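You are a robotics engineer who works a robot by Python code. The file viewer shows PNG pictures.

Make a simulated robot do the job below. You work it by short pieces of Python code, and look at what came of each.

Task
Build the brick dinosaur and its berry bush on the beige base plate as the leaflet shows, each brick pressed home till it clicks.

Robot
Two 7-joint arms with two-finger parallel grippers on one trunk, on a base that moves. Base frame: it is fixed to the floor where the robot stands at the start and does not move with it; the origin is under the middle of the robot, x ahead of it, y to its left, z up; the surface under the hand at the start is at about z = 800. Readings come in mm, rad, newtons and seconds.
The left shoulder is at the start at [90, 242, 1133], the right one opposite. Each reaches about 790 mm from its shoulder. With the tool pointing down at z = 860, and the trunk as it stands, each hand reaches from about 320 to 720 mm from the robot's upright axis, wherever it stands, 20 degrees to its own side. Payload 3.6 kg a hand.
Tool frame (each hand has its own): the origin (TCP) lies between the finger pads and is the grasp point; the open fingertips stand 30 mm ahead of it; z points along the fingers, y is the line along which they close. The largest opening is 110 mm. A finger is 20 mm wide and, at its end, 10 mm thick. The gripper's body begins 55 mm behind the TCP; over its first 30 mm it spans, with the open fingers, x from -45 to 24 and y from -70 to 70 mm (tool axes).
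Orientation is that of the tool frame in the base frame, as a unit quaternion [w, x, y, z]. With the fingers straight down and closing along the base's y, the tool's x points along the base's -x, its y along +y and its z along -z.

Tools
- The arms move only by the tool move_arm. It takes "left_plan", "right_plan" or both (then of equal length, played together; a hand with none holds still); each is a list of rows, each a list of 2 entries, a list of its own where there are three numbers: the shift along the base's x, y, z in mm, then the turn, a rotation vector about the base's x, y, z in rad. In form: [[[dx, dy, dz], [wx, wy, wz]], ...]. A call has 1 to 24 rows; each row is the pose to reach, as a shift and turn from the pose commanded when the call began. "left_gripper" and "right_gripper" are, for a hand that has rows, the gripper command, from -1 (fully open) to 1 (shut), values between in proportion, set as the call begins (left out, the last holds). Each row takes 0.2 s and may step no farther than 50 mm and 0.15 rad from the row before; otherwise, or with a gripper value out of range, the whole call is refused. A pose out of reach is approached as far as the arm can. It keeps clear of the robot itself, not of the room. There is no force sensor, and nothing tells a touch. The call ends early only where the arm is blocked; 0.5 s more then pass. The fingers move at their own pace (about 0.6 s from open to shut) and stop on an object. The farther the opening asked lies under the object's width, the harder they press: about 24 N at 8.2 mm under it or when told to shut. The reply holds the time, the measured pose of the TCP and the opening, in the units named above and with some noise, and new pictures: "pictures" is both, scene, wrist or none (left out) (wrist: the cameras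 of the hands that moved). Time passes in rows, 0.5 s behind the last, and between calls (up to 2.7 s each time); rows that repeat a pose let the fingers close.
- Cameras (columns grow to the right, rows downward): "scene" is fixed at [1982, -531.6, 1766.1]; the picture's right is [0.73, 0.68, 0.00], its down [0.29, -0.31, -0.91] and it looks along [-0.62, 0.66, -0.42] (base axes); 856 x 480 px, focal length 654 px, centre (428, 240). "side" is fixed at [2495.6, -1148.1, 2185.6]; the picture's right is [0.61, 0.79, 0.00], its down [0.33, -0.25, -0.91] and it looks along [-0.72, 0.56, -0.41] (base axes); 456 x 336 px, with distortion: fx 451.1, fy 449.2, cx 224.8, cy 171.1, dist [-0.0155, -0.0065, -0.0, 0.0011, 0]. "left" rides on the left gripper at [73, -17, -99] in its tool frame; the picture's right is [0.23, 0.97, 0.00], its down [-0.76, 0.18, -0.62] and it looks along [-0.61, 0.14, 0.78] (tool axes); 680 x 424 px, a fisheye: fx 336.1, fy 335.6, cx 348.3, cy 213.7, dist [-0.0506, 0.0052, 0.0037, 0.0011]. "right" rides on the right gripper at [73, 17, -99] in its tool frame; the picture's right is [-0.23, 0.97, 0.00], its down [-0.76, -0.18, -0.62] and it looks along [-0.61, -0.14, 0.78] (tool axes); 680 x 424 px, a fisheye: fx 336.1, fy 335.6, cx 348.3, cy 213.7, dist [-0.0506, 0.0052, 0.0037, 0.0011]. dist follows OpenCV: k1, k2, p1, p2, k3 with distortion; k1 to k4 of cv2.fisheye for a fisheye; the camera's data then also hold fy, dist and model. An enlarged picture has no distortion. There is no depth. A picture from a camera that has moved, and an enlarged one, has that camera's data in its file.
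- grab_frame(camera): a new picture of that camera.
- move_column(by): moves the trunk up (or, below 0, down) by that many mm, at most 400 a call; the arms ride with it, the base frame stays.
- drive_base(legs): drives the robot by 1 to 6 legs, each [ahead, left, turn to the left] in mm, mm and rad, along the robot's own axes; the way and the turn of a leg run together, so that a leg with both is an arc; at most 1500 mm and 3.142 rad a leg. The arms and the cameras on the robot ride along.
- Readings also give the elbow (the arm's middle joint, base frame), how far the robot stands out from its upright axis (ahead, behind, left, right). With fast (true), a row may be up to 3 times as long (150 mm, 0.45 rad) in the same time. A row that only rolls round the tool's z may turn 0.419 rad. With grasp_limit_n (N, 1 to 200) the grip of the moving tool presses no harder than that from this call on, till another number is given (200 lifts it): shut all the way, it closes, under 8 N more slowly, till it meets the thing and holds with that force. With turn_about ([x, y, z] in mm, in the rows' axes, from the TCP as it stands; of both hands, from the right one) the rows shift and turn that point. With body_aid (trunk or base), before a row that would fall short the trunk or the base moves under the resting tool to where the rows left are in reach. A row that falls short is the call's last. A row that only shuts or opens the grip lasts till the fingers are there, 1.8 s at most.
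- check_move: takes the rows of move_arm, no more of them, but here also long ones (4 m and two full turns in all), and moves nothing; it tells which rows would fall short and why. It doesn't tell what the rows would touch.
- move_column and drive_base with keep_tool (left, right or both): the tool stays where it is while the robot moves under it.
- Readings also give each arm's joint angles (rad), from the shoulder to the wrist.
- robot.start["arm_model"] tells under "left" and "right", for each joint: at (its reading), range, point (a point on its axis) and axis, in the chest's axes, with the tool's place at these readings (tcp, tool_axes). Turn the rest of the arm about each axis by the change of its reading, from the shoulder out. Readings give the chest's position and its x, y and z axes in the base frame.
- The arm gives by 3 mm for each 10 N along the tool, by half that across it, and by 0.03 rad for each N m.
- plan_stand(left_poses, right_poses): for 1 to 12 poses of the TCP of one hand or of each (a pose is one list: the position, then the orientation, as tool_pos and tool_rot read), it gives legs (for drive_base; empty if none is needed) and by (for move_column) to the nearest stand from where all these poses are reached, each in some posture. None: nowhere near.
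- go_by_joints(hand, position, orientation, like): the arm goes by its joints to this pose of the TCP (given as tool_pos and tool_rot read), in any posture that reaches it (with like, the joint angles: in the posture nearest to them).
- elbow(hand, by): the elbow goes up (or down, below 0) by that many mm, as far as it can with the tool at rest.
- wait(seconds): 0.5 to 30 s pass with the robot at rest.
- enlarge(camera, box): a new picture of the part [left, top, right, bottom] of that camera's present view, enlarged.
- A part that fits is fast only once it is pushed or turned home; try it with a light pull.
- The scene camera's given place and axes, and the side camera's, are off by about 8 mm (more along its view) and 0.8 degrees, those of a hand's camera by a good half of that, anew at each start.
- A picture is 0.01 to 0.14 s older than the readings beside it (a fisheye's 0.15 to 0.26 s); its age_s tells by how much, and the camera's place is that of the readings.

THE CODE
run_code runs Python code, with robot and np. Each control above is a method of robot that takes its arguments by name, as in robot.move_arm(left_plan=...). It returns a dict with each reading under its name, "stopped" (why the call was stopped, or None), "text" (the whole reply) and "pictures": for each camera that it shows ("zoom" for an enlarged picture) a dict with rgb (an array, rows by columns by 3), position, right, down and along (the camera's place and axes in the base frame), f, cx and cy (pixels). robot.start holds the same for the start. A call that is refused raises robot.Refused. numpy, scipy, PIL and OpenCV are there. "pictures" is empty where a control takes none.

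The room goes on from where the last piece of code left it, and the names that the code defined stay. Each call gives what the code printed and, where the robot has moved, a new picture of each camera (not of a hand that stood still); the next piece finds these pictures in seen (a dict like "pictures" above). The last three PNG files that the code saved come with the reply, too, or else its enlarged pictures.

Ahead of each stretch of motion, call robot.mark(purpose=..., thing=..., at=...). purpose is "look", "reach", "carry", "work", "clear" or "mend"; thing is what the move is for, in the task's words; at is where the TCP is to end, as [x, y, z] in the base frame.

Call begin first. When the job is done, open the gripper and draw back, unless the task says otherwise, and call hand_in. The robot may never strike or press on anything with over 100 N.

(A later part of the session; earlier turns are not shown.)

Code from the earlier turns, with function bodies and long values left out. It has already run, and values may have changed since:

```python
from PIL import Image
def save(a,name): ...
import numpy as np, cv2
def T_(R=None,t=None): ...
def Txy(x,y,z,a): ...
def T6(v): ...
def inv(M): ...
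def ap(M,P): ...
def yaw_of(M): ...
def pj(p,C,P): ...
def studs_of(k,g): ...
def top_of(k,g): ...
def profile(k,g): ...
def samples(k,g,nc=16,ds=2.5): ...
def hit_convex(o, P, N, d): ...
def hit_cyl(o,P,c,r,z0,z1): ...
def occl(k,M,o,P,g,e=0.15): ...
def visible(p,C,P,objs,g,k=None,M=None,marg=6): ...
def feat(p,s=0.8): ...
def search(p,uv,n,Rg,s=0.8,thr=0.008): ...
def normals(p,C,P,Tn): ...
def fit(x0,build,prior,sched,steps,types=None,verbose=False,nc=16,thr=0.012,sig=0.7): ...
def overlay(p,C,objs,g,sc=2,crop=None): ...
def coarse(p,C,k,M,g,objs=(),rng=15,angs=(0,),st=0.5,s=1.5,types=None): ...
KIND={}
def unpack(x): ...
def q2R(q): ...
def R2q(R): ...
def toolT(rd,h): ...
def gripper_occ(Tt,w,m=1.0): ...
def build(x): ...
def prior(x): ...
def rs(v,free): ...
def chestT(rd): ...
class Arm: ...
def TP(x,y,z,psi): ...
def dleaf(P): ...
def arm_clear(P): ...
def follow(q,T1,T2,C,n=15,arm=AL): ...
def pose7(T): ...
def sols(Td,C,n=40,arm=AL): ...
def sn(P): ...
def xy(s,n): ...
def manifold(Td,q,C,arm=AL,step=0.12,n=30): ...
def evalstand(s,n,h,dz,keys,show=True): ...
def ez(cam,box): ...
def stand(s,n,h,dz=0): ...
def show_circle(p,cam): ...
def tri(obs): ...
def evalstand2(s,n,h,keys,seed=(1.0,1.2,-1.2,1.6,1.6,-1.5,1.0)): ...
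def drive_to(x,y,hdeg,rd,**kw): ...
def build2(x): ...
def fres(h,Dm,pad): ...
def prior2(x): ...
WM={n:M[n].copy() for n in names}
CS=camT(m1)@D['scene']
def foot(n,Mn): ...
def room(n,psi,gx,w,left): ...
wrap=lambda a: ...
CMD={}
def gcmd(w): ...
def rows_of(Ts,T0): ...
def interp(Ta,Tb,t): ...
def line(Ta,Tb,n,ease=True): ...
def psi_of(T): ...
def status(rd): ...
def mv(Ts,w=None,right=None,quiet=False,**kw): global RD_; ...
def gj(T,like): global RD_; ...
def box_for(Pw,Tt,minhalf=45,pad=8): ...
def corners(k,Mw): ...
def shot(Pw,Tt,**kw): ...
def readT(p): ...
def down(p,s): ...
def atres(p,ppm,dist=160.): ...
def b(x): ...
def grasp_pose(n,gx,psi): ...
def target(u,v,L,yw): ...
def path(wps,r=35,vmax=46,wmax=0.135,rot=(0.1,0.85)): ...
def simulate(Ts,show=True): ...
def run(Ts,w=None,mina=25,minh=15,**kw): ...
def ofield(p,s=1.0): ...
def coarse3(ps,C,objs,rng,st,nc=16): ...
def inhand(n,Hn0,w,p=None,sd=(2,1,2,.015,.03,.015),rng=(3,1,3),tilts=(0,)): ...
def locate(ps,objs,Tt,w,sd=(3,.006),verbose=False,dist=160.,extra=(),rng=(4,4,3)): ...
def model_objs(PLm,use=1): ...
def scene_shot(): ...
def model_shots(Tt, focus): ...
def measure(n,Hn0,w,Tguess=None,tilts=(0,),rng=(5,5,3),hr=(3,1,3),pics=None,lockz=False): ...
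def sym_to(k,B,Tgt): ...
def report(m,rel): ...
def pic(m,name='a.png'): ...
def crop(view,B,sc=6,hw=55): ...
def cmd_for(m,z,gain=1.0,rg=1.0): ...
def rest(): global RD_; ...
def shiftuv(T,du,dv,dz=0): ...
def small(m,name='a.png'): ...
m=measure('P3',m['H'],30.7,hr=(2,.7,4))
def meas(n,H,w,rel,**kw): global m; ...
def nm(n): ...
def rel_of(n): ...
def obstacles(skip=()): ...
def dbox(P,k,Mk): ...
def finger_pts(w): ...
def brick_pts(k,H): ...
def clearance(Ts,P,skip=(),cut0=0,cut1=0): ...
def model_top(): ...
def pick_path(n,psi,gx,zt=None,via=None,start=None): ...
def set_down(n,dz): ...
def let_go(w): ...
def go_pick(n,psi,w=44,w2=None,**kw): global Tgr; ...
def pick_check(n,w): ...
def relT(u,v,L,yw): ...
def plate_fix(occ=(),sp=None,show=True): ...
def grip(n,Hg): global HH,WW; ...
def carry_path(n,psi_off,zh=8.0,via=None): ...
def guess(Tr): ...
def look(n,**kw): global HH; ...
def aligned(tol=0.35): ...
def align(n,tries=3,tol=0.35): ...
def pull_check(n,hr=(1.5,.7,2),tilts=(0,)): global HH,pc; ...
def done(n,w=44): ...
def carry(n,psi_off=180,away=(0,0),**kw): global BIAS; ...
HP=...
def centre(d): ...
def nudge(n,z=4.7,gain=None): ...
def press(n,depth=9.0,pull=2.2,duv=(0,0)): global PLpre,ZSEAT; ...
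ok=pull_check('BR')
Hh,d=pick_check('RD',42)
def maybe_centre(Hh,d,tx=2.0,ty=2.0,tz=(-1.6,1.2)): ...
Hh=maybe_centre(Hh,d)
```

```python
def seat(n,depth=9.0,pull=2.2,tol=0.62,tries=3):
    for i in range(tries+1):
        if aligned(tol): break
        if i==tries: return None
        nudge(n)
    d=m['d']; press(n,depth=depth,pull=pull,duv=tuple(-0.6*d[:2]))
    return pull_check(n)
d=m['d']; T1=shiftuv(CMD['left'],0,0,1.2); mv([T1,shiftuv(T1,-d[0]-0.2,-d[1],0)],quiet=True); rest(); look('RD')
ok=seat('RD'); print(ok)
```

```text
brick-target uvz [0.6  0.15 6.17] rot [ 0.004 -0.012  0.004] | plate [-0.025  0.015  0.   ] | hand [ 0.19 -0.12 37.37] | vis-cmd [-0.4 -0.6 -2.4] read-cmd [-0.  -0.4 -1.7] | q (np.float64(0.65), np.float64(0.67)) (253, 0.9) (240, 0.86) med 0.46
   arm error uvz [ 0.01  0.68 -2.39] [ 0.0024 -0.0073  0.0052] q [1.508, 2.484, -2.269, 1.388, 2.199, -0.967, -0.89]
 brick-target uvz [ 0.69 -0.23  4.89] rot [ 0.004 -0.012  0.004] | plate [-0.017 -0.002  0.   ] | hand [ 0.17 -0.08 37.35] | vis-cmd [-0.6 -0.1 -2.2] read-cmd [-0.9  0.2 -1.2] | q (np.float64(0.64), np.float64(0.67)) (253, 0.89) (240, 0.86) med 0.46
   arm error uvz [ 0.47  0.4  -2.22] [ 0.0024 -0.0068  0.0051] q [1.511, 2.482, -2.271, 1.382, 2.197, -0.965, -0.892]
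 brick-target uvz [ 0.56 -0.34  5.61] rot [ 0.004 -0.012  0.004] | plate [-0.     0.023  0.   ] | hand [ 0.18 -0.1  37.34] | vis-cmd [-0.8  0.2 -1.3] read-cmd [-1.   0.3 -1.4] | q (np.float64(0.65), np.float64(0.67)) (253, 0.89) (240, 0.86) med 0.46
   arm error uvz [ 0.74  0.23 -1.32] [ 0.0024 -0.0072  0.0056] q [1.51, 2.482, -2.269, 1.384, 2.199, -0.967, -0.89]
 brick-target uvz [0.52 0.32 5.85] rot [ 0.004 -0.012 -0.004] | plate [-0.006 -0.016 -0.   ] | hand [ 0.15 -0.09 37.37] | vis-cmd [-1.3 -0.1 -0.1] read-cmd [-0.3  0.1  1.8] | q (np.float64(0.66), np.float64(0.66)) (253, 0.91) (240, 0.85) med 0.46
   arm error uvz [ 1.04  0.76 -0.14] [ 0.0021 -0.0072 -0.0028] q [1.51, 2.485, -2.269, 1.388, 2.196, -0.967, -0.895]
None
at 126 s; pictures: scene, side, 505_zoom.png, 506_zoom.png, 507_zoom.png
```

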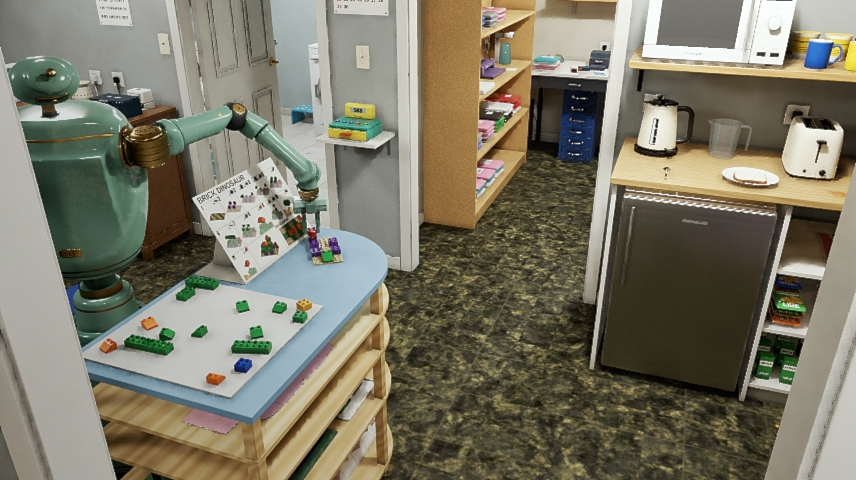

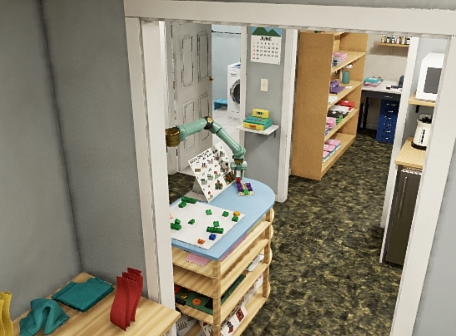

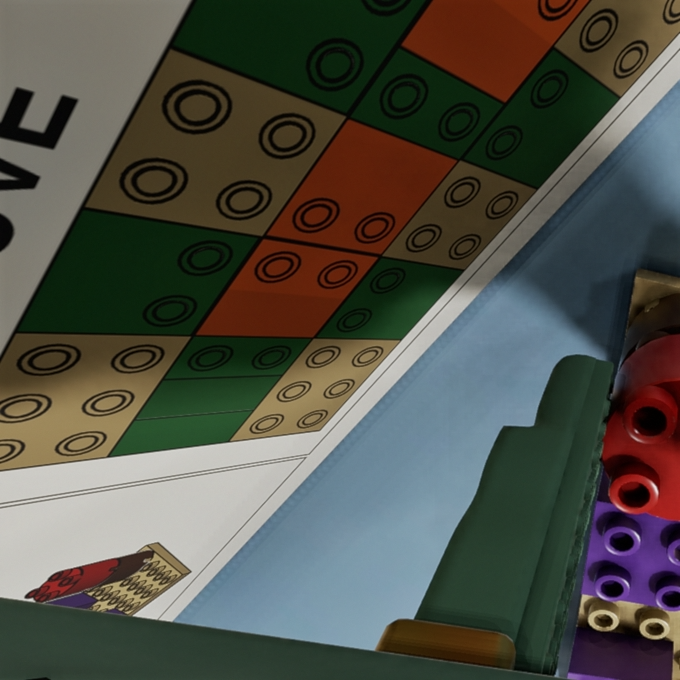

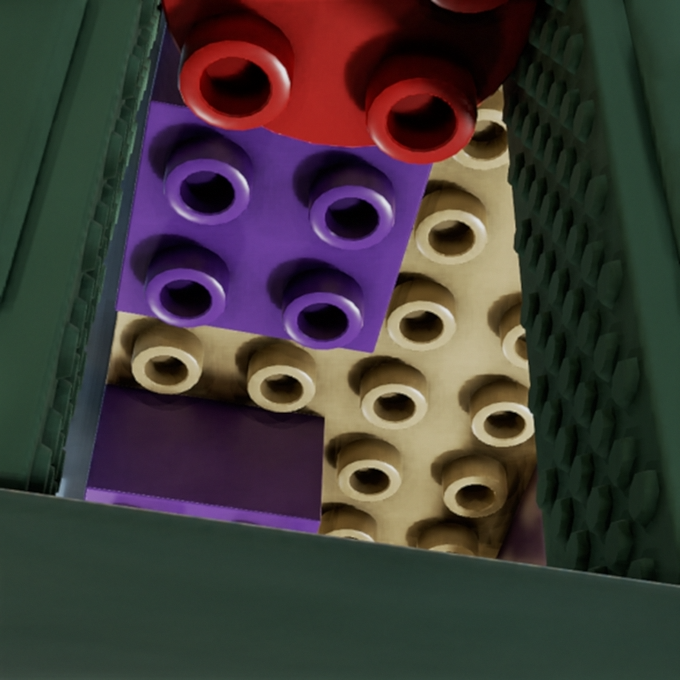

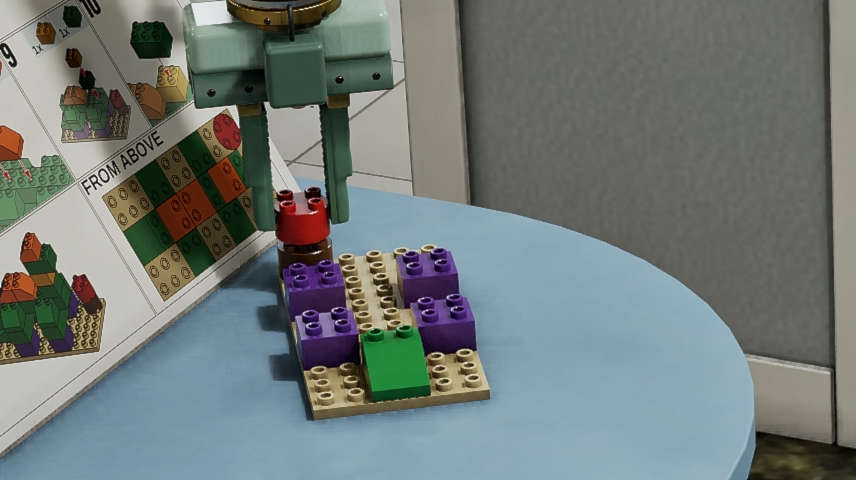

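```python
EEQ=np.array([1.0,0.45,-0.2])
def drift(): return -0.28*(WM['PL'][:3,:3].T@(m['T'][:3,3]-CMD['left'][:3,3])-EEQ)
def nudge(n,z=4.7):
    d=m['d']+drift()
    mv([shiftuv(CMD['left'],-0.9*d[0],-0.9*d[1],z-d[2])],quiet=True); rest(); look(n)
def aligned(tol=0.62,zmax=6.0): 
    k=KIND[m['n']]; return max(abs(m['d'][0]),abs(m['d'][1]))+abs(m['r'][2])*(k[1]-2)*8<tol and m['d'][2]<zmax
def seat(n,depth=9.0,pull=2.2,tol=0.62,tries=3):
    for i in range(tries+1):
        if aligned(tol): break
        if i==tries: return None
        nudge(n)
    d=m['d']+0.5*drift(); press(n,depth=depth+2*drift()[2],pull=pull-2*drift()[2],duv=tuple(-0.8*d[:2]))
    return pull_check(n)
ok=seat('RD'); print(ok)
```

```text
t128 pos [268.2 679.6 862.5] psi -30.9 err [-0.3 -0.4 -2.6] [0.001 0.002 0.003] w 30.4 q [ 1.52  2.48 -2.28  1.38  2.19 -0.96 -0.89] elb [ 102.  531. 1245.] clr [111, 118, 73, 88] chz 1226.5 
PULL: brick on its seat uvz [-0.07 -0.04  0.01] [ 0.001  0.004 -0.005] slip [-0.16  0.04 -0.17] | scene sees brick raised by 0.0 q 0.62 0.66 0.38
True
at 128 s; pictures: scene, left, side, a.png
```

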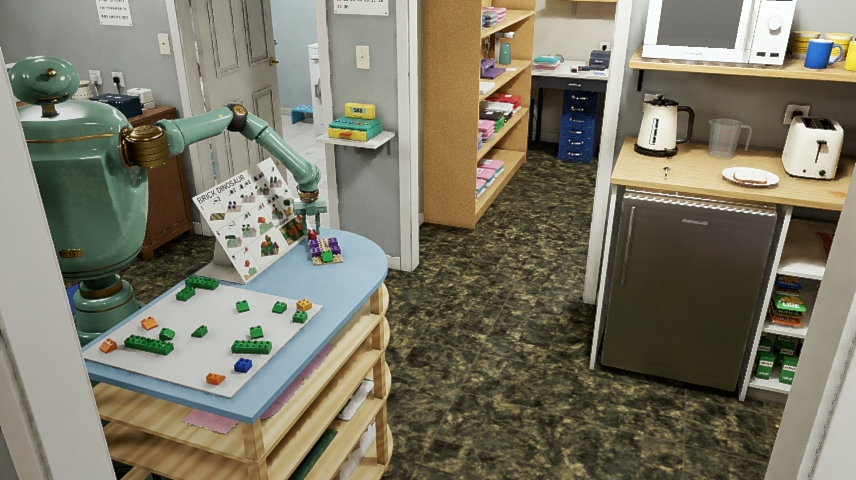

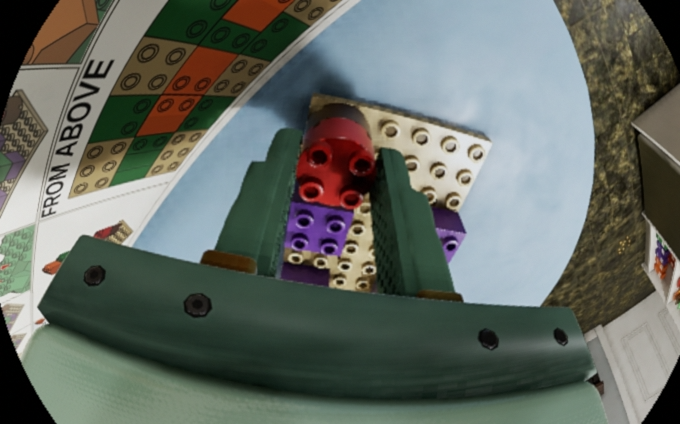

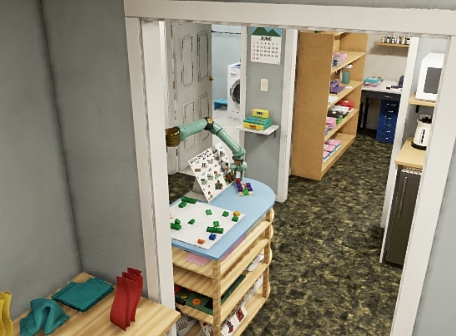

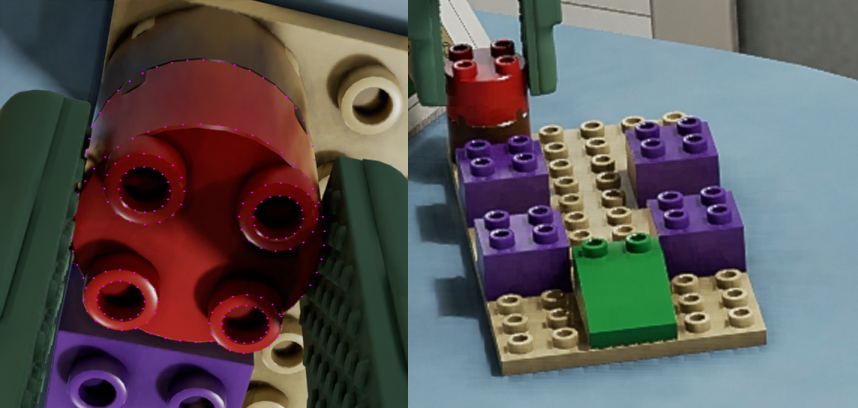

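```python
def raised():
    sh,sc=coarse3([pc['sp']],CS,[(KIND[m['n']],pc['B'],1)]+model_objs(WM['PL'],0)+gripper_occ(pc['B']@inv(HH),WW+2,1.5),(0,2,4),(1,.2,.2))
    return pc['B'][2,3]+sh[2]-m['Tg'][2,3]
def ensure_pull(n):
    r=raised()
    if r<0.7:
        mv([shiftuv(CMD['left'],0,0,1.6-r)],quiet=True); rest(); ok=pull_check(n); assert ok; r=raised()
    return r
def finish(n,w=44):
    r=ensure_pull(n); set_down(n,max(r,0)+0.5); let_go(w)
finish('RD',44); Image.open('a.png').save('b.png')
go_pick('Gs5',-24); rest()
Hh,d=pick_check('Gs5',44)
```

```text
PULL: brick on its seat uvz [-0.09 -0.04 -0.  ] [-0.002  0.009 -0.004] slip [-0.02  0.02  0.03] | scene sees brick raised by 3.0 q 0.63 0.67 0.36
opening 44.3
finger clearance (6.0, 'Gs5', 16)
sim rows 18 ok True arm clr 69 hand clr 33 q [ 1.    1.24 -1.28  1.33  1.84 -1.39  0.73]
t135 pos [630.3 217.9 844.8] psi -24.4 err [ 0.1 -0.5 -1.5] [0.002 0.002 0.002] w 44.3 q [ 1.02  1.23 -1.3   1.31  1.85 -1.38  0.72] elb [ 420.  375. 1153.] clr [72, 79, 177, 294] chz 1229.1 
brick in tool, off by [-0.6 -0.5 -0.5] [-0.003 -0.008 -0.001] score 0.71 {(0, 0): (208, 0.91)}
at 136 s; pictures: scene, left, side, b.png, a.png
```

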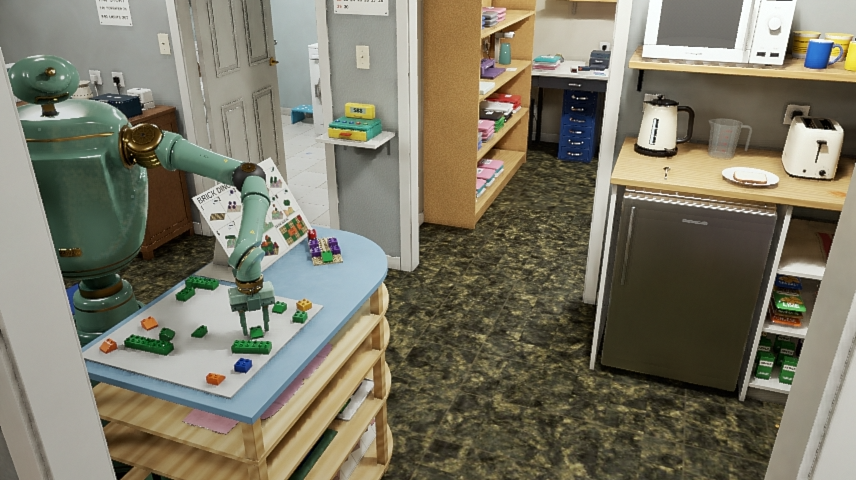

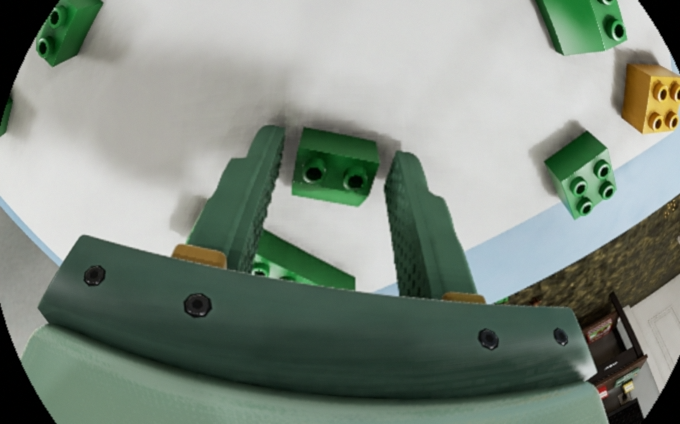

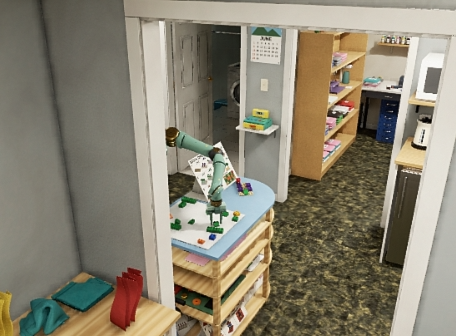

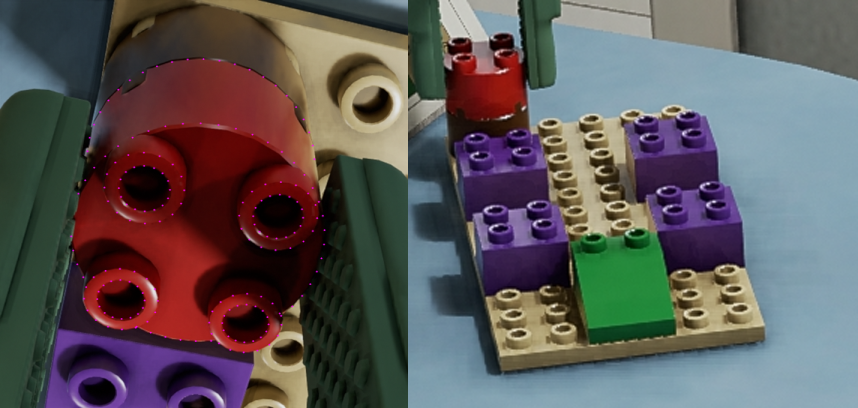

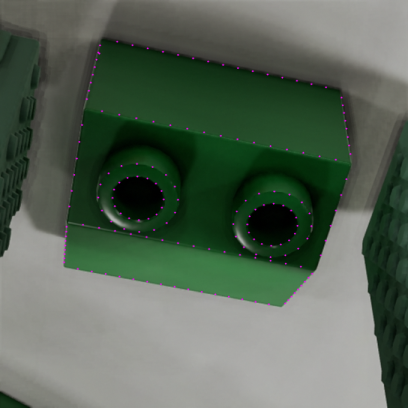

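```python
BIAS=np.array([1.2,0.2,-0.6])
grip('Gs5',Hh); carry('Gs5',zh=8.0); look('Gs5'); small(m,'b.png')
ok=seat('Gs5',depth=7.5); print(ok)
```

```text
gripped 30.4 seat [-7.42 -0.07 36.84] score 0.71 {(0, 0): (194, 0.84)}
plate moved [-0.33  1.04] 0.0004 score 0.53 at [351.7 665.2] 149.1 [0.9, 0.93, 0.91, 0.97, 0.95, 0.86, 0.91, 0.88]
clearance fingers (11.3, 'S3', 14) brick (4.0, 'S3', 14)
sim rows 16 ok True arm clr 74 hand clr 120 q [ 1.37  2.13 -2.21  1.33  2.32 -0.91 -0.7 ]
t140 pos [403.1 636.9 869. ] psi -30.7 err [ 1.7  1.1 -1.8] [-0.002  0.001 -0.004] w 30.4 q [ 1.39  2.14 -2.2   1.33  2.3  -0.92 -0.68] elb [ 213.  529. 1252.] clr [107, 118, 145, 181] chz 1226.1 
 brick-target uvz [-1.43 -1.61  7.65] rot [-0.005  0.007  0.003] | plate [ 0.105 -0.008  0.001] | hand [-7.26 -0.12 36.59] | vis-cmd [ 1.   0.9 -1.2] read-cmd [0.1 1.5 0.2] | q (np.float64(0.65), np.float64(0.65)) (162, 0.81) (152, 0.86) med 0.44
   arm error uvz [-0.41 -1.27 -1.18] [-0.0057 -0.0035  0.0039] q [1.386, 2.143, -2.194, 1.33, 2.302, -0.925, -0.682]
 brick-target uvz [ 0.2  -0.57  4.55] rot [-0.003  0.006  0.002] | plate [ 0.046 -0.003 -0.   ] | hand [-7.18 -0.2  36.52] | vis-cmd [ 0.5  1.3 -1.1] read-cmd [-0.1  2.7 -0.3] | q (np.float64(0.66), np.float64(0.64)) (161, 0.81) (152, 0.87) med 0.44
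   arm error uvz [ 0.24 -1.33 -1.11] [-0.0055 -0.0039  0.004 ] q [1.395, 2.142, -2.208, 1.328, 2.299, -0.916, -0.688]
t143 pos [401.3 634.9 864.8] psi -30.9 err [ 1.1 -0.1  0.1] [ 0.002 -0.001 -0.002] w 30.4 q [ 1.4   2.14 -2.22  1.32  2.3  -0.92 -0.7 ] elb [ 214.  529. 1251.] clr [106, 116, 142, 176] chz 1226.1 
PULL: brick on its seat uvz [-0.51 -0.   -0.49] [-0.002 -0.01   0.001] slip [-0.36  0.18 -1.38] | scene sees brick raised by 3.5 q 0.63 0.64 0.59
True
at 144 s; pictures: scene, left, side, b.png, a.png
```

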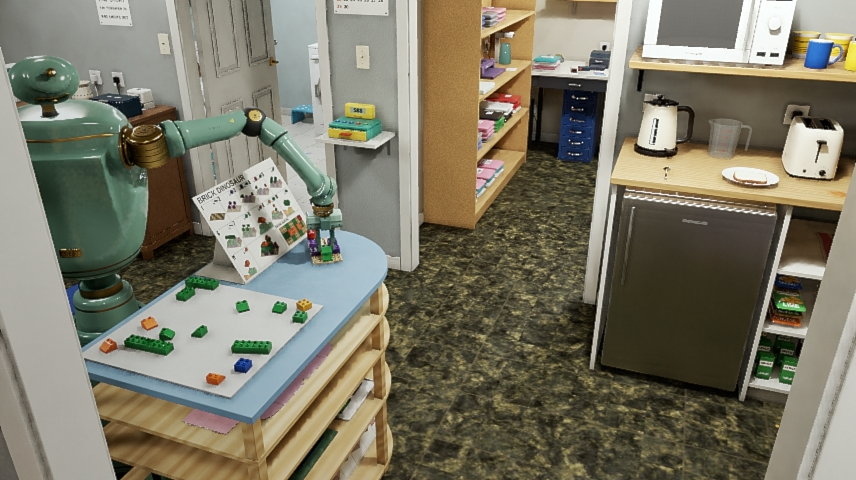

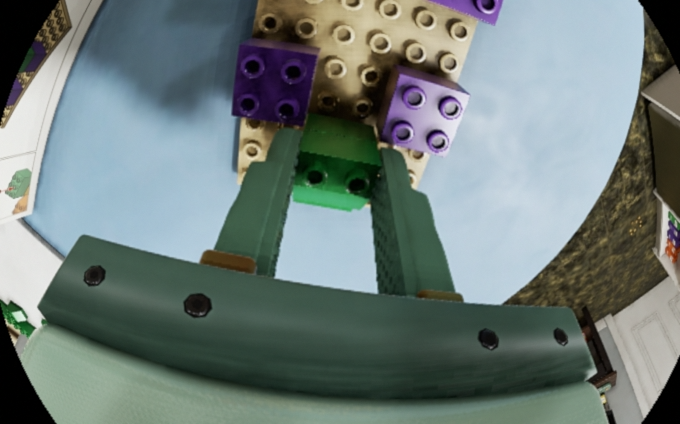

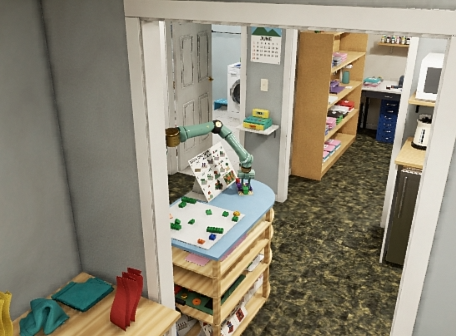

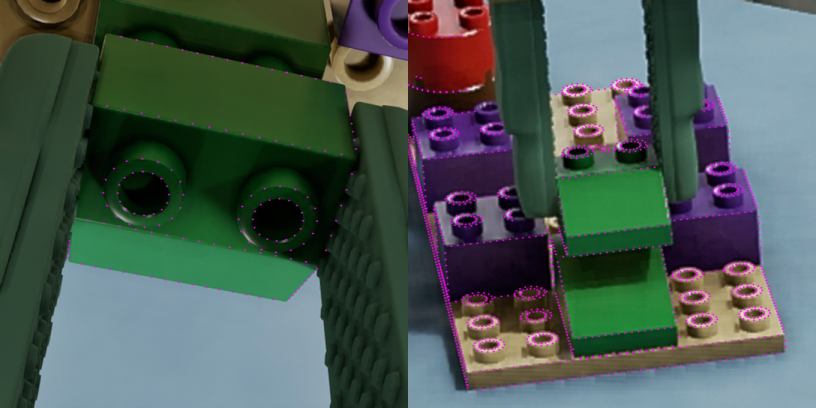

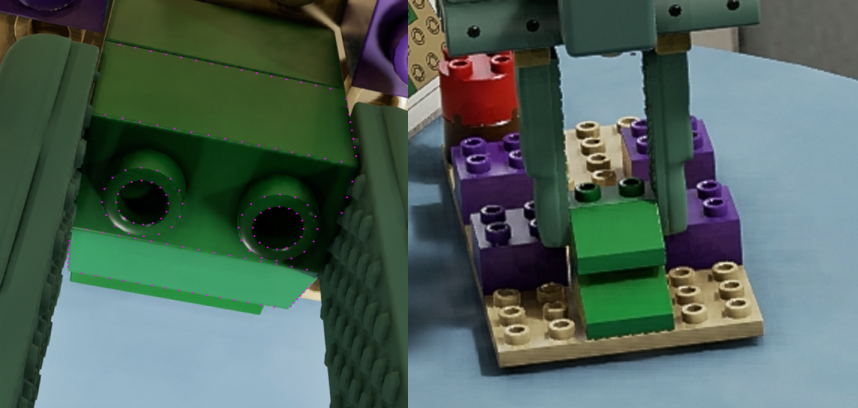

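```python
HP0=HP.copy()
def set_hp(w):
    global HP
    HP=np.vstack([HP0,[[x,s*(w/2+t),z] for x in(-10,10) for s in (-1,1) for z,t in ((30,10),(5,17),(-25,19),(-55,22))]])
finish('Gs5',44); set_hp(110)
go_pick('L6b',-50,w2=110); rest()
Hh,d=pick_check('L6b',110)
```

```text
opening 44.5
finger clearance (7.0, 'L6b', 14)
sim rows 17 ok True arm clr 65 hand clr 102 q [ 1.14  0.95 -1.26  0.88  1.86 -1.51  0.16]
t148 pos [687.3 170.1 847.8] psi -49.4 err [-0.5  1.1  1.5] [-0.002  0.001 -0.004] w 109.6 q [ 1.17  0.97 -1.3   0.92  1.88 -1.5   0.18] elb [ 445.  300. 1135.] clr [66, 74, 176, 362] chz 1224.5 
brick in tool, off by [-1.5 -1.1  1.6] [ 0.003 -0.007  0.005] score 0.72 {(0, 0): (913, 0.96)}
at 149 s; pictures: scene, left, side, a.png
```

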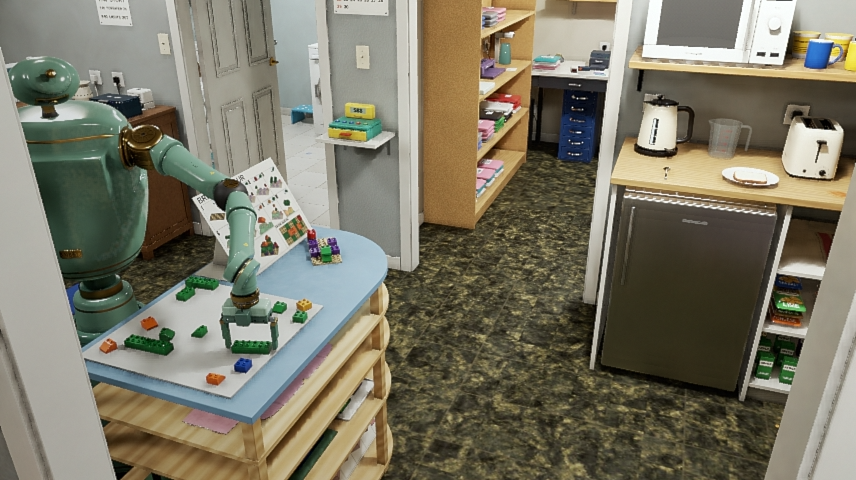

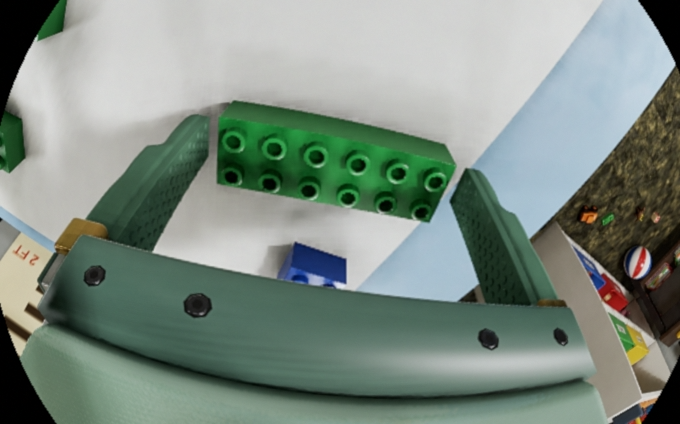

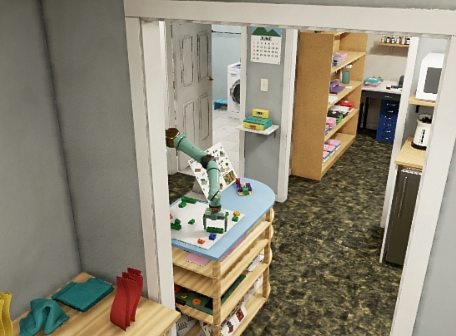

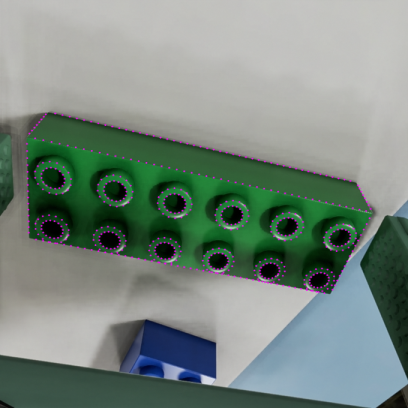

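```python
Hh=centre([d[0],d[1],d[2]+3.5])@Hh
grip('L6b',Hh); set_hp(96); carry('L6b',zh=8.5,away=(3.5,0)); look('L6b'); small(m,'b.png')
```

```text
gripped 94.9 seat [ 0.37 -0.04 34.18] score 0.71 {(0, 0): (913, 0.95)}
plate moved [-0.35  2.07] -0.0042 score 0.52 at [350.8 663.3] 148.9 [0.92, 0.92, 0.89, 0.95, 0.95, 0.91, 0.91, 0.89, 0.94]
clearance fingers (9.3, 'P2', 16) brick (2.5, 'Gs5', 15)
sim rows 18 ok True arm clr 67 hand clr 87 q [ 1.39  2.2  -2.22  1.34  2.32 -0.91 -0.75]
t154 pos [377.8 649.8 870.5] psi -30.9 err [1.1 1.8 1.9] [-0.003  0.003  0.001] w 95.0 q [ 1.4   2.2  -2.23  1.34  2.3  -0.92 -0.74] elb [ 196.  530. 1253.] clr [108, 119, 135, 166] chz 1226.3 
 brick-target uvz [ 3.54 -0.99  9.13] rot [ 0.003 -0.002 -0.001] | plate [0.191 0.107 0.002] | hand [ 0.38 -0.1  34.26] | vis-cmd [-0.7  1.2  0.1] read-cmd [0.1 2.4 1.9] | q (np.float64(0.66), np.float64(0.65)) (721, 0.92) (668, 0.9) med 0.43
   arm error uvz [ 1.16 -0.66  0.11] [-0.0036 -0.0073  0.0013] q [1.405, 2.199, -2.227, 1.337, 2.299, -0.918, -0.74]
at 155 s; pictures: scene, left, side, b.png
```

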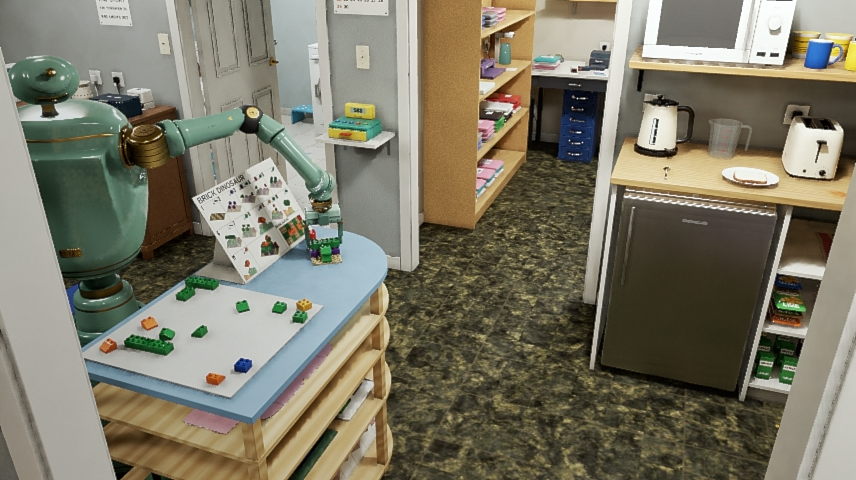

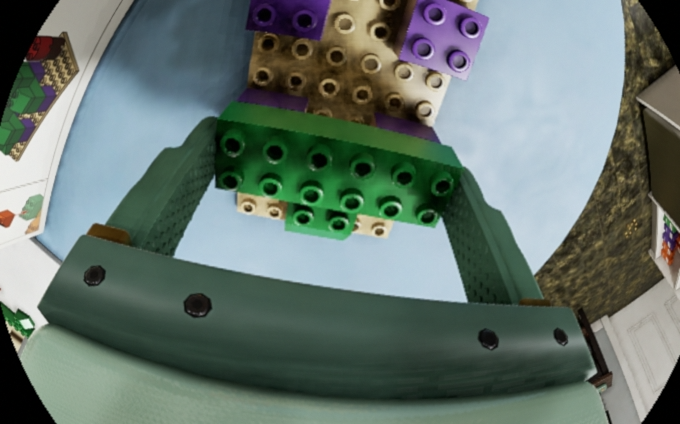

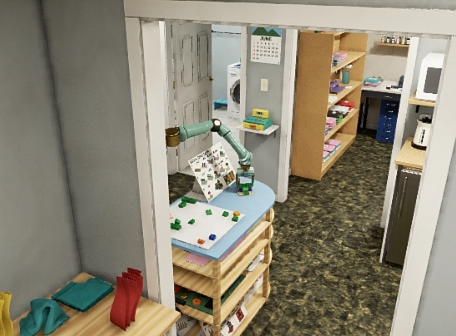

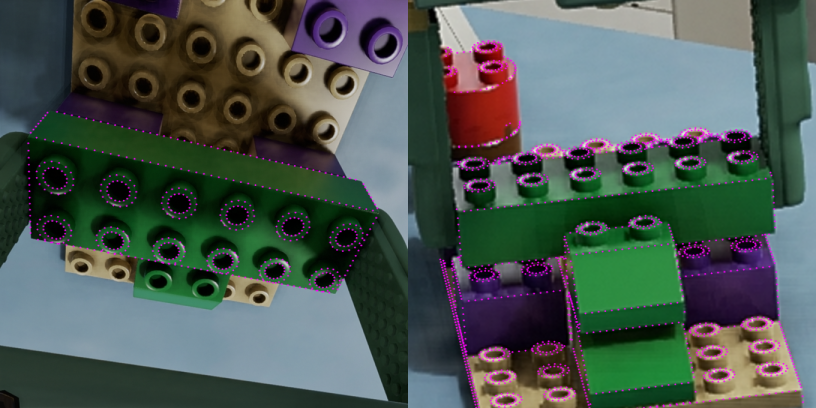

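```python
ok=seat('L6b',depth=12.5); print(ok)
```

```text
brick-target uvz [-0.51 -0.54  4.78] rot [ 0.004 -0.001 -0.   ] | plate [-0.055  0.019  0.   ] | hand [ 0.36 -0.08 34.28] | vis-cmd [0.2 0.8 0.1] read-cmd [-0.5  1.4  0.8] | q (np.float64(0.67), np.float64(0.67)) (721, 0.91) (668, 0.9) med 0.43
   arm error uvz [ 0.25 -0.79  0.12] [-0.0034 -0.0068  0.0016] q [1.414, 2.185, -2.239, 1.333, 2.295, -0.908, -0.735]
t158 pos [379.  647.2 861.2] psi -30.7 err [ 0.3  1.4 -0.7] [-0.004  0.001 -0.001] w 95.0 q [ 1.43  2.18 -2.26  1.33  2.29 -0.9  -0.74] elb [ 198.  532. 1248.] clr [107, 116, 132, 162] chz 1226.1 
PULL: brick on its seat uvz [-0.16 -0.05 -0.24] [-0.002  0.003  0.001] slip [-0.06 -0.06 -0.5 ] | scene sees brick raised by 0.8 q 0.61 0.64 0.41
True
at 158 s; pictures: scene, left, side, a.png
```

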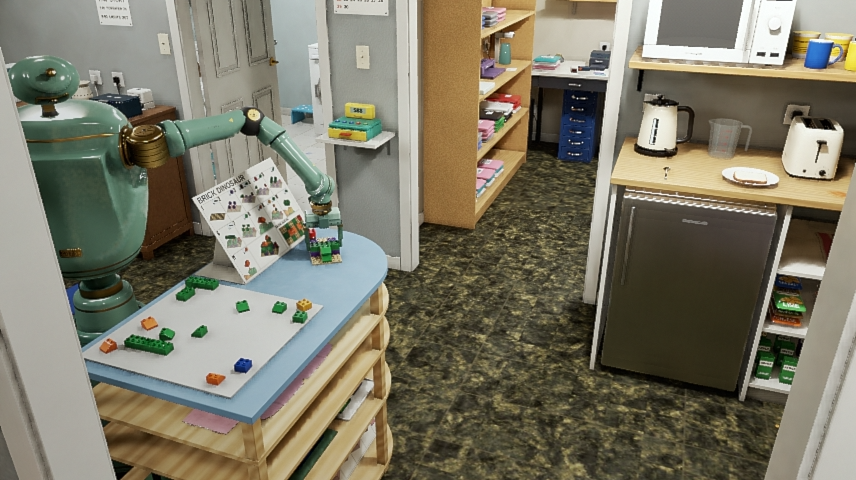

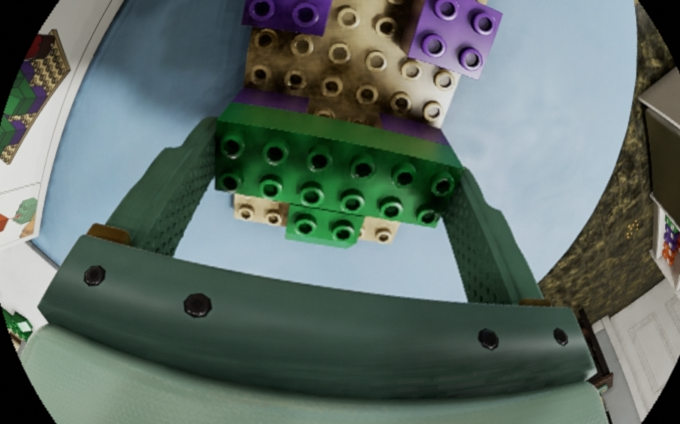

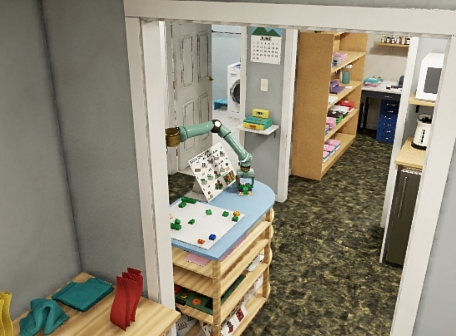

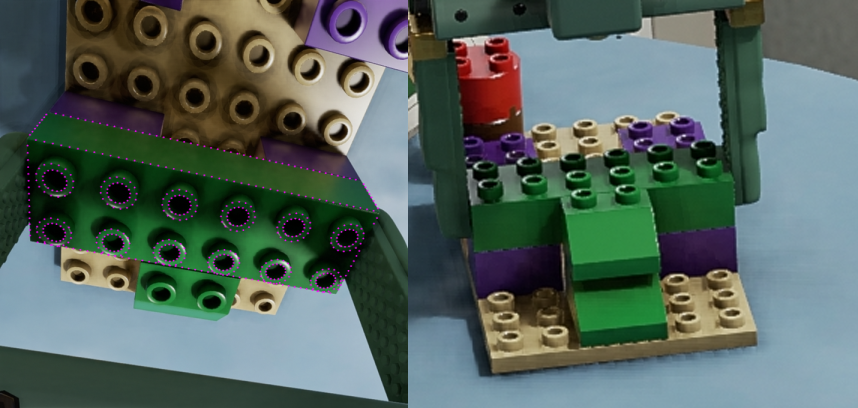

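```python
finish('L6b',108); set_hp(110)
def tilted_grasp(n,psi,th,low=3.8):
    th=np.radians(th); y=np.degrees(yaw_of(WM[n])); ps=y+90*round((psi-y)/90)
    T=TP(0,0,0,ps); xh=T[:3,0].copy(); T=T@T6(np.r_[0,0,0,0,th,0]); h=low+10*np.sin(th)
    tip=WM[n][:3,3]+[0,0,h]+xh*(19-h)/2*np.tan(th); T[:3,3]=tip-30*T[:3,2]; return T
for th in (20,25,30):
    Tg=tilted_grasp('L6a',-62,th); a=CMD['left'][:3,3]; b=Tg[:3,3]
    Ts=path([CMD['left'],a+[0,0,45],[480,470,915],[425,235,905],b+[0,0,52],Tg],rot=(0.1,0.5))
    print(th,b.round(),len(Ts),clearance(Ts,finger_pts(108),cut0=14)); simulate(Ts); print(robot.check_move(left_plan=rows_of(Ts,CMD['left']))['text'])
    print([int(dleaf(ap(T,HP)).min()) for T in Ts])
```

```text
opening 107.8
20 [290. 244. 844.] 16 (5.6, 'L6b', 0)
sim rows 16 ok False arm clr 64 hand clr 12 q [ 1.2   1.4  -2.05  2.44  1.45 -1.57  1.25]
left hand would fall short: row 14 (row 14: joint 4 at its end (1 is at the shoulder); short by 11.0 mm and 0.0 rad; another posture of the arm reaches the last pose; with body_aid the robot looks for a place from which the rows are in reach)
[88, 101, 107, 111, 114, 106, 88, 69, 70, 91, 80, 51, 25, 11, 14, 18]
25 [291. 242. 844.] 16 (5.6, 'L6b', 0)
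sim rows 16 ok True arm clr 64 hand clr 23 q [ 0.57  1.36 -1.34  2.39  1.63 -1.83  1.28]
every row is in reach
[88, 101, 107, 111, 114, 106, 88, 68, 69, 89, 88, 61, 37, 23, 24, 26]
30 [292. 241. 843.] 16 (5.6, 'L6b', 0)
sim rows 16 ok True arm clr 65 hand clr 36 q [ 0.58  1.3  -1.31  2.34  1.77 -1.97  1.34]
every row is in reach
[88, 101, 107, 111, 114, 106, 88, 68, 68, 87, 96, 71, 48, 35, 35, 36]
at 160 s; pictures: scene, left, side
```

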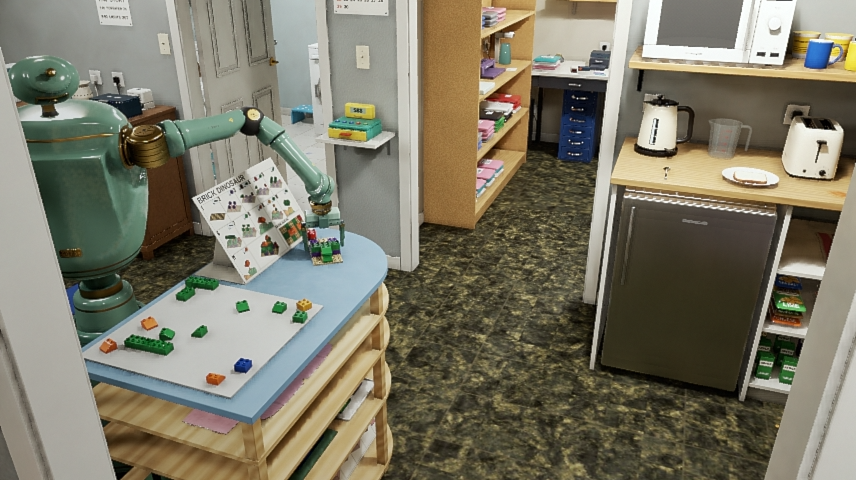

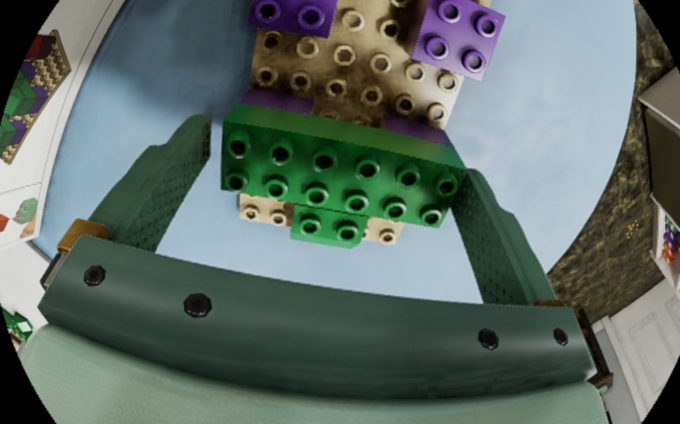

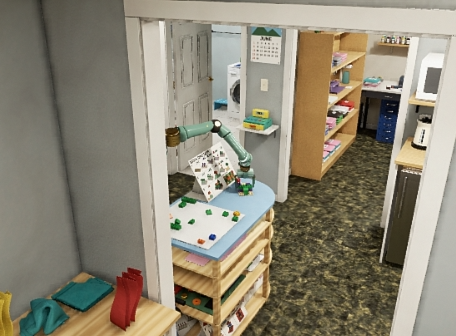

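```python
Tgr=tilted_grasp('L6a',-62,30,low=5.0); a=CMD['left'][:3,3]; b=Tgr[:3,3]
Ts=path([CMD['left'],a+[0,0,45],[480,470,915],[425,230,905],b+[3,-6,52],Tgr],rot=(0.1,0.5))
print(clearance(Ts,finger_pts(109),cut0=14))
robot.mark(purpose='reach',thing=nm('L6a'),at=[float(v) for v in b])
run(Ts+[Ts[-1]],w=110); rest()
Hh,d=pick_check('L6a',110); print('world offset',(Tgr[:3,:3]@d).round(1))
p=ez('scene',[130,190,272,310]); save(p['rgb'],'b.png')
```

```text
(6.1, 'L6b', 0)
sim rows 17 ok True arm clr 65 hand clr 37 q [ 0.58  1.3  -1.31  2.34  1.77 -1.97  1.34]
t163 pos [291.9 238.  843.1] psi -61.6 err [ 0.1 -2.4 -1.2] [-0.    -0.    -0.001] w 107.8 q [ 0.59  1.29 -1.33  2.33  1.76 -1.97  1.35] elb [ 383.  415. 1129.] clr [65, 67, 70, 92] chz 1226.9 
brick in tool, off by [ 1.6  3.4 -0.4] [-0.002 -0.     0.002] score 0.76 {(0, 0): (864, 0.97)}
world offset [2.4 2.6 1.2]
at 164 s; pictures: scene, left, side, a.png, b.png
```

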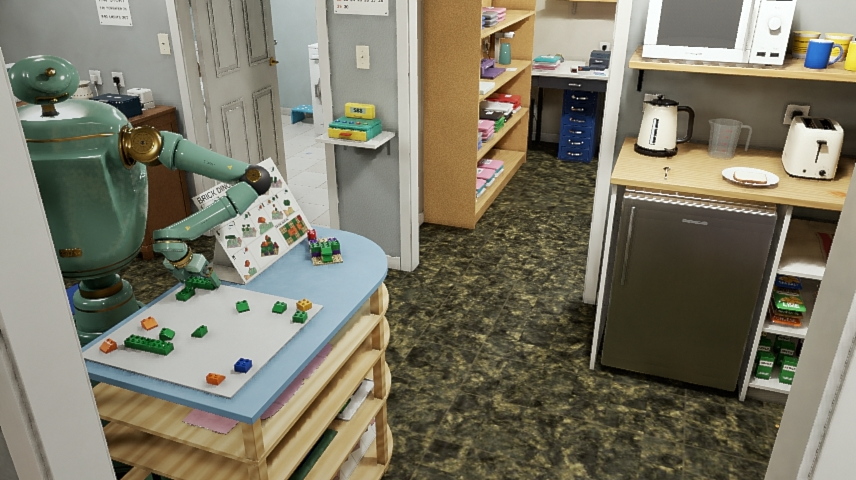

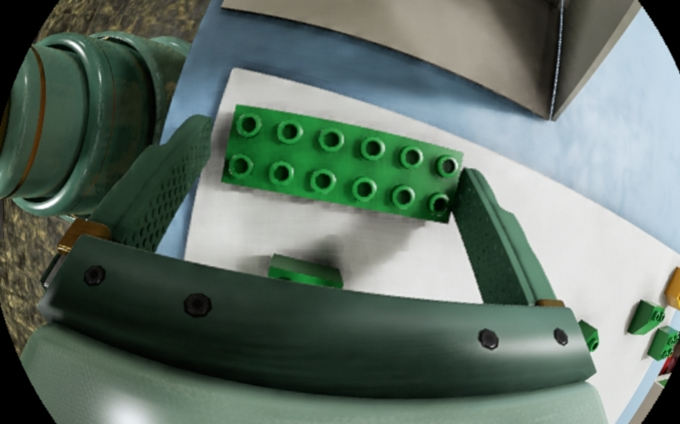

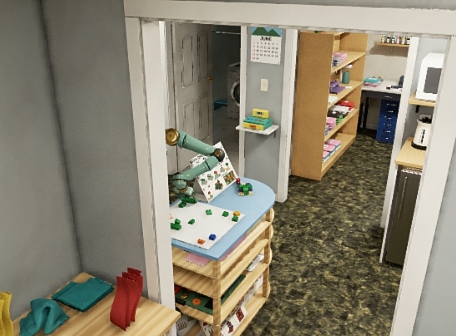

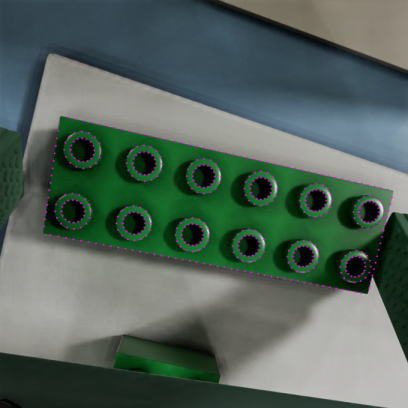

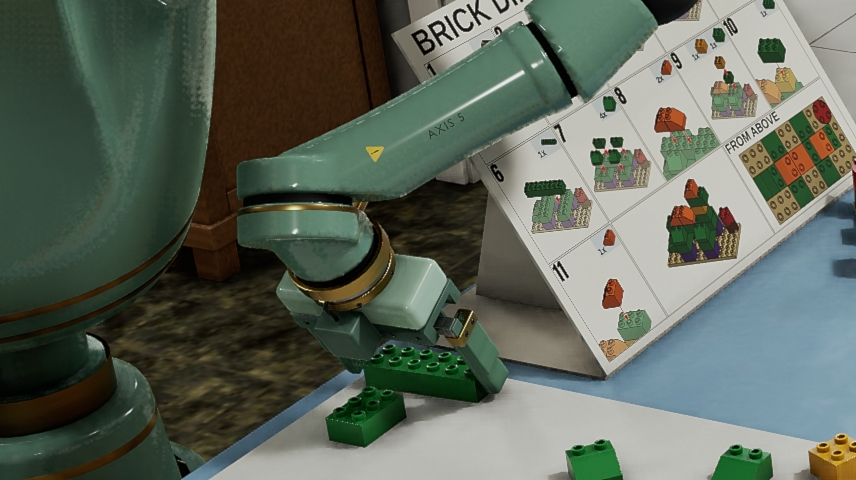

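```python
dw=Tgr[:3,:3]@d; dw[2]=0
Hh=centre(Tgr[:3,:3].T@dw)@Hh
grip('L6a',Hh); set_hp(96); plate_fix()
n='L6a'; Tg=WM['PL']@rel_of(n)
cands=[T_(t=[0,0,9.0])@Tg@Txy(0,0,0,j*np.pi)@inv(HH) for j in (0,1)]; Th=min(cands,key=lambda T:abs(wrap(psi_of(T)+31)))
Th[:3,3]-=WM['PL'][:3,:3]@BIAS
a=CMD['left'][:3,3]; b=Th[:3,3]
Ts=path([CMD['left'],a+[3,-6,56],[430,230,905],[475,480,915],b+[0,0,45],Th],rot=(0.1,0.85))
def late_rot(Ts,i0,i1):
    T0=CMD['left']; T1=Ts[-1]; out=[]
    for i,T in enumerate(Ts):
        f=np.clip((i-i0)/(i1-i0),0,1); U=interp(T0,T1,f); U[:3,3]=T[:3,3]; out.append(U)
    return out
Ts=late_rot(Ts,3,len(Ts)-3)
c1=clearance(Ts,finger_pts(WW+1)); c2=clearance(Ts,brick_pts(KIND[n],HH),cut0=8,skip=('PL',)); print(c1,c2,[int(dleaf(ap(T,HP)).min()) for T in Ts])
assert c1[0]>2 and c2[0]>2
robot.mark(purpose='carry',thing=nm(n),at=[float(v) for v in b-[0,0,9]])
run(Ts+[Ts[-1]]); rest(); look(n); small(m,'b.png')
```

```text
gripped 94.5 seat [-6.54 -0.03 36.86] score 0.75 {(0, 0): (855, 0.97)}
plate moved [-0.22 -1.72] 0.0038 score 0.54 at [351.7 664.7] 149.2 [0.9, 0.92, 0.89, 0.82, 0.76, 0.92, 0.94, 0.91, 0.91, 0.93]
(9.8, 'P3', 16) (5.1, 'P3', 16) [36, 50, 78, 97, 87, 68, 67, 87, 107, 116, 113, 105, 97, 88, 78, 67, 61]
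sim rows 18 ok True arm clr 70 hand clr 37 q [ 0.91  1.89 -2.18  1.27  2.32 -1.   -0.47]
t169 pos [338.4 674.3 870.5] psi -30.7 err [2.  0.2 0.4] [-0.003 -0.    -0.002] w 94.5 q [ 0.93  1.9  -2.18  1.28  2.3  -1.01 -0.45] elb [ 292.  502. 1263.] clr [107, 121, 185, 168] chz 1226.4 
 brick-target uvz [-1.1  -0.34  9.74] rot [-0.002 -0.002 -0.   ] | plate [ 0.151 -0.003 -0.   ] | hand [-6.49 -0.14 36.9 ] | vis-cmd [-0.1  0.2  0.1] read-cmd [0.2 0.4 1.8] | q (np.float64(0.73), np.float64(0.65)) (663, 0.97) (379, 0.93) med 0.41
   arm error uvz [ 0.16 -0.14  0.14] [-0.0028 -0.0007 -0.001 ] q [0.932, 1.895, -2.182, 1.278, 2.302, -1.012, -0.452]
at 170 s; pictures: scene, left, side, b.png
```

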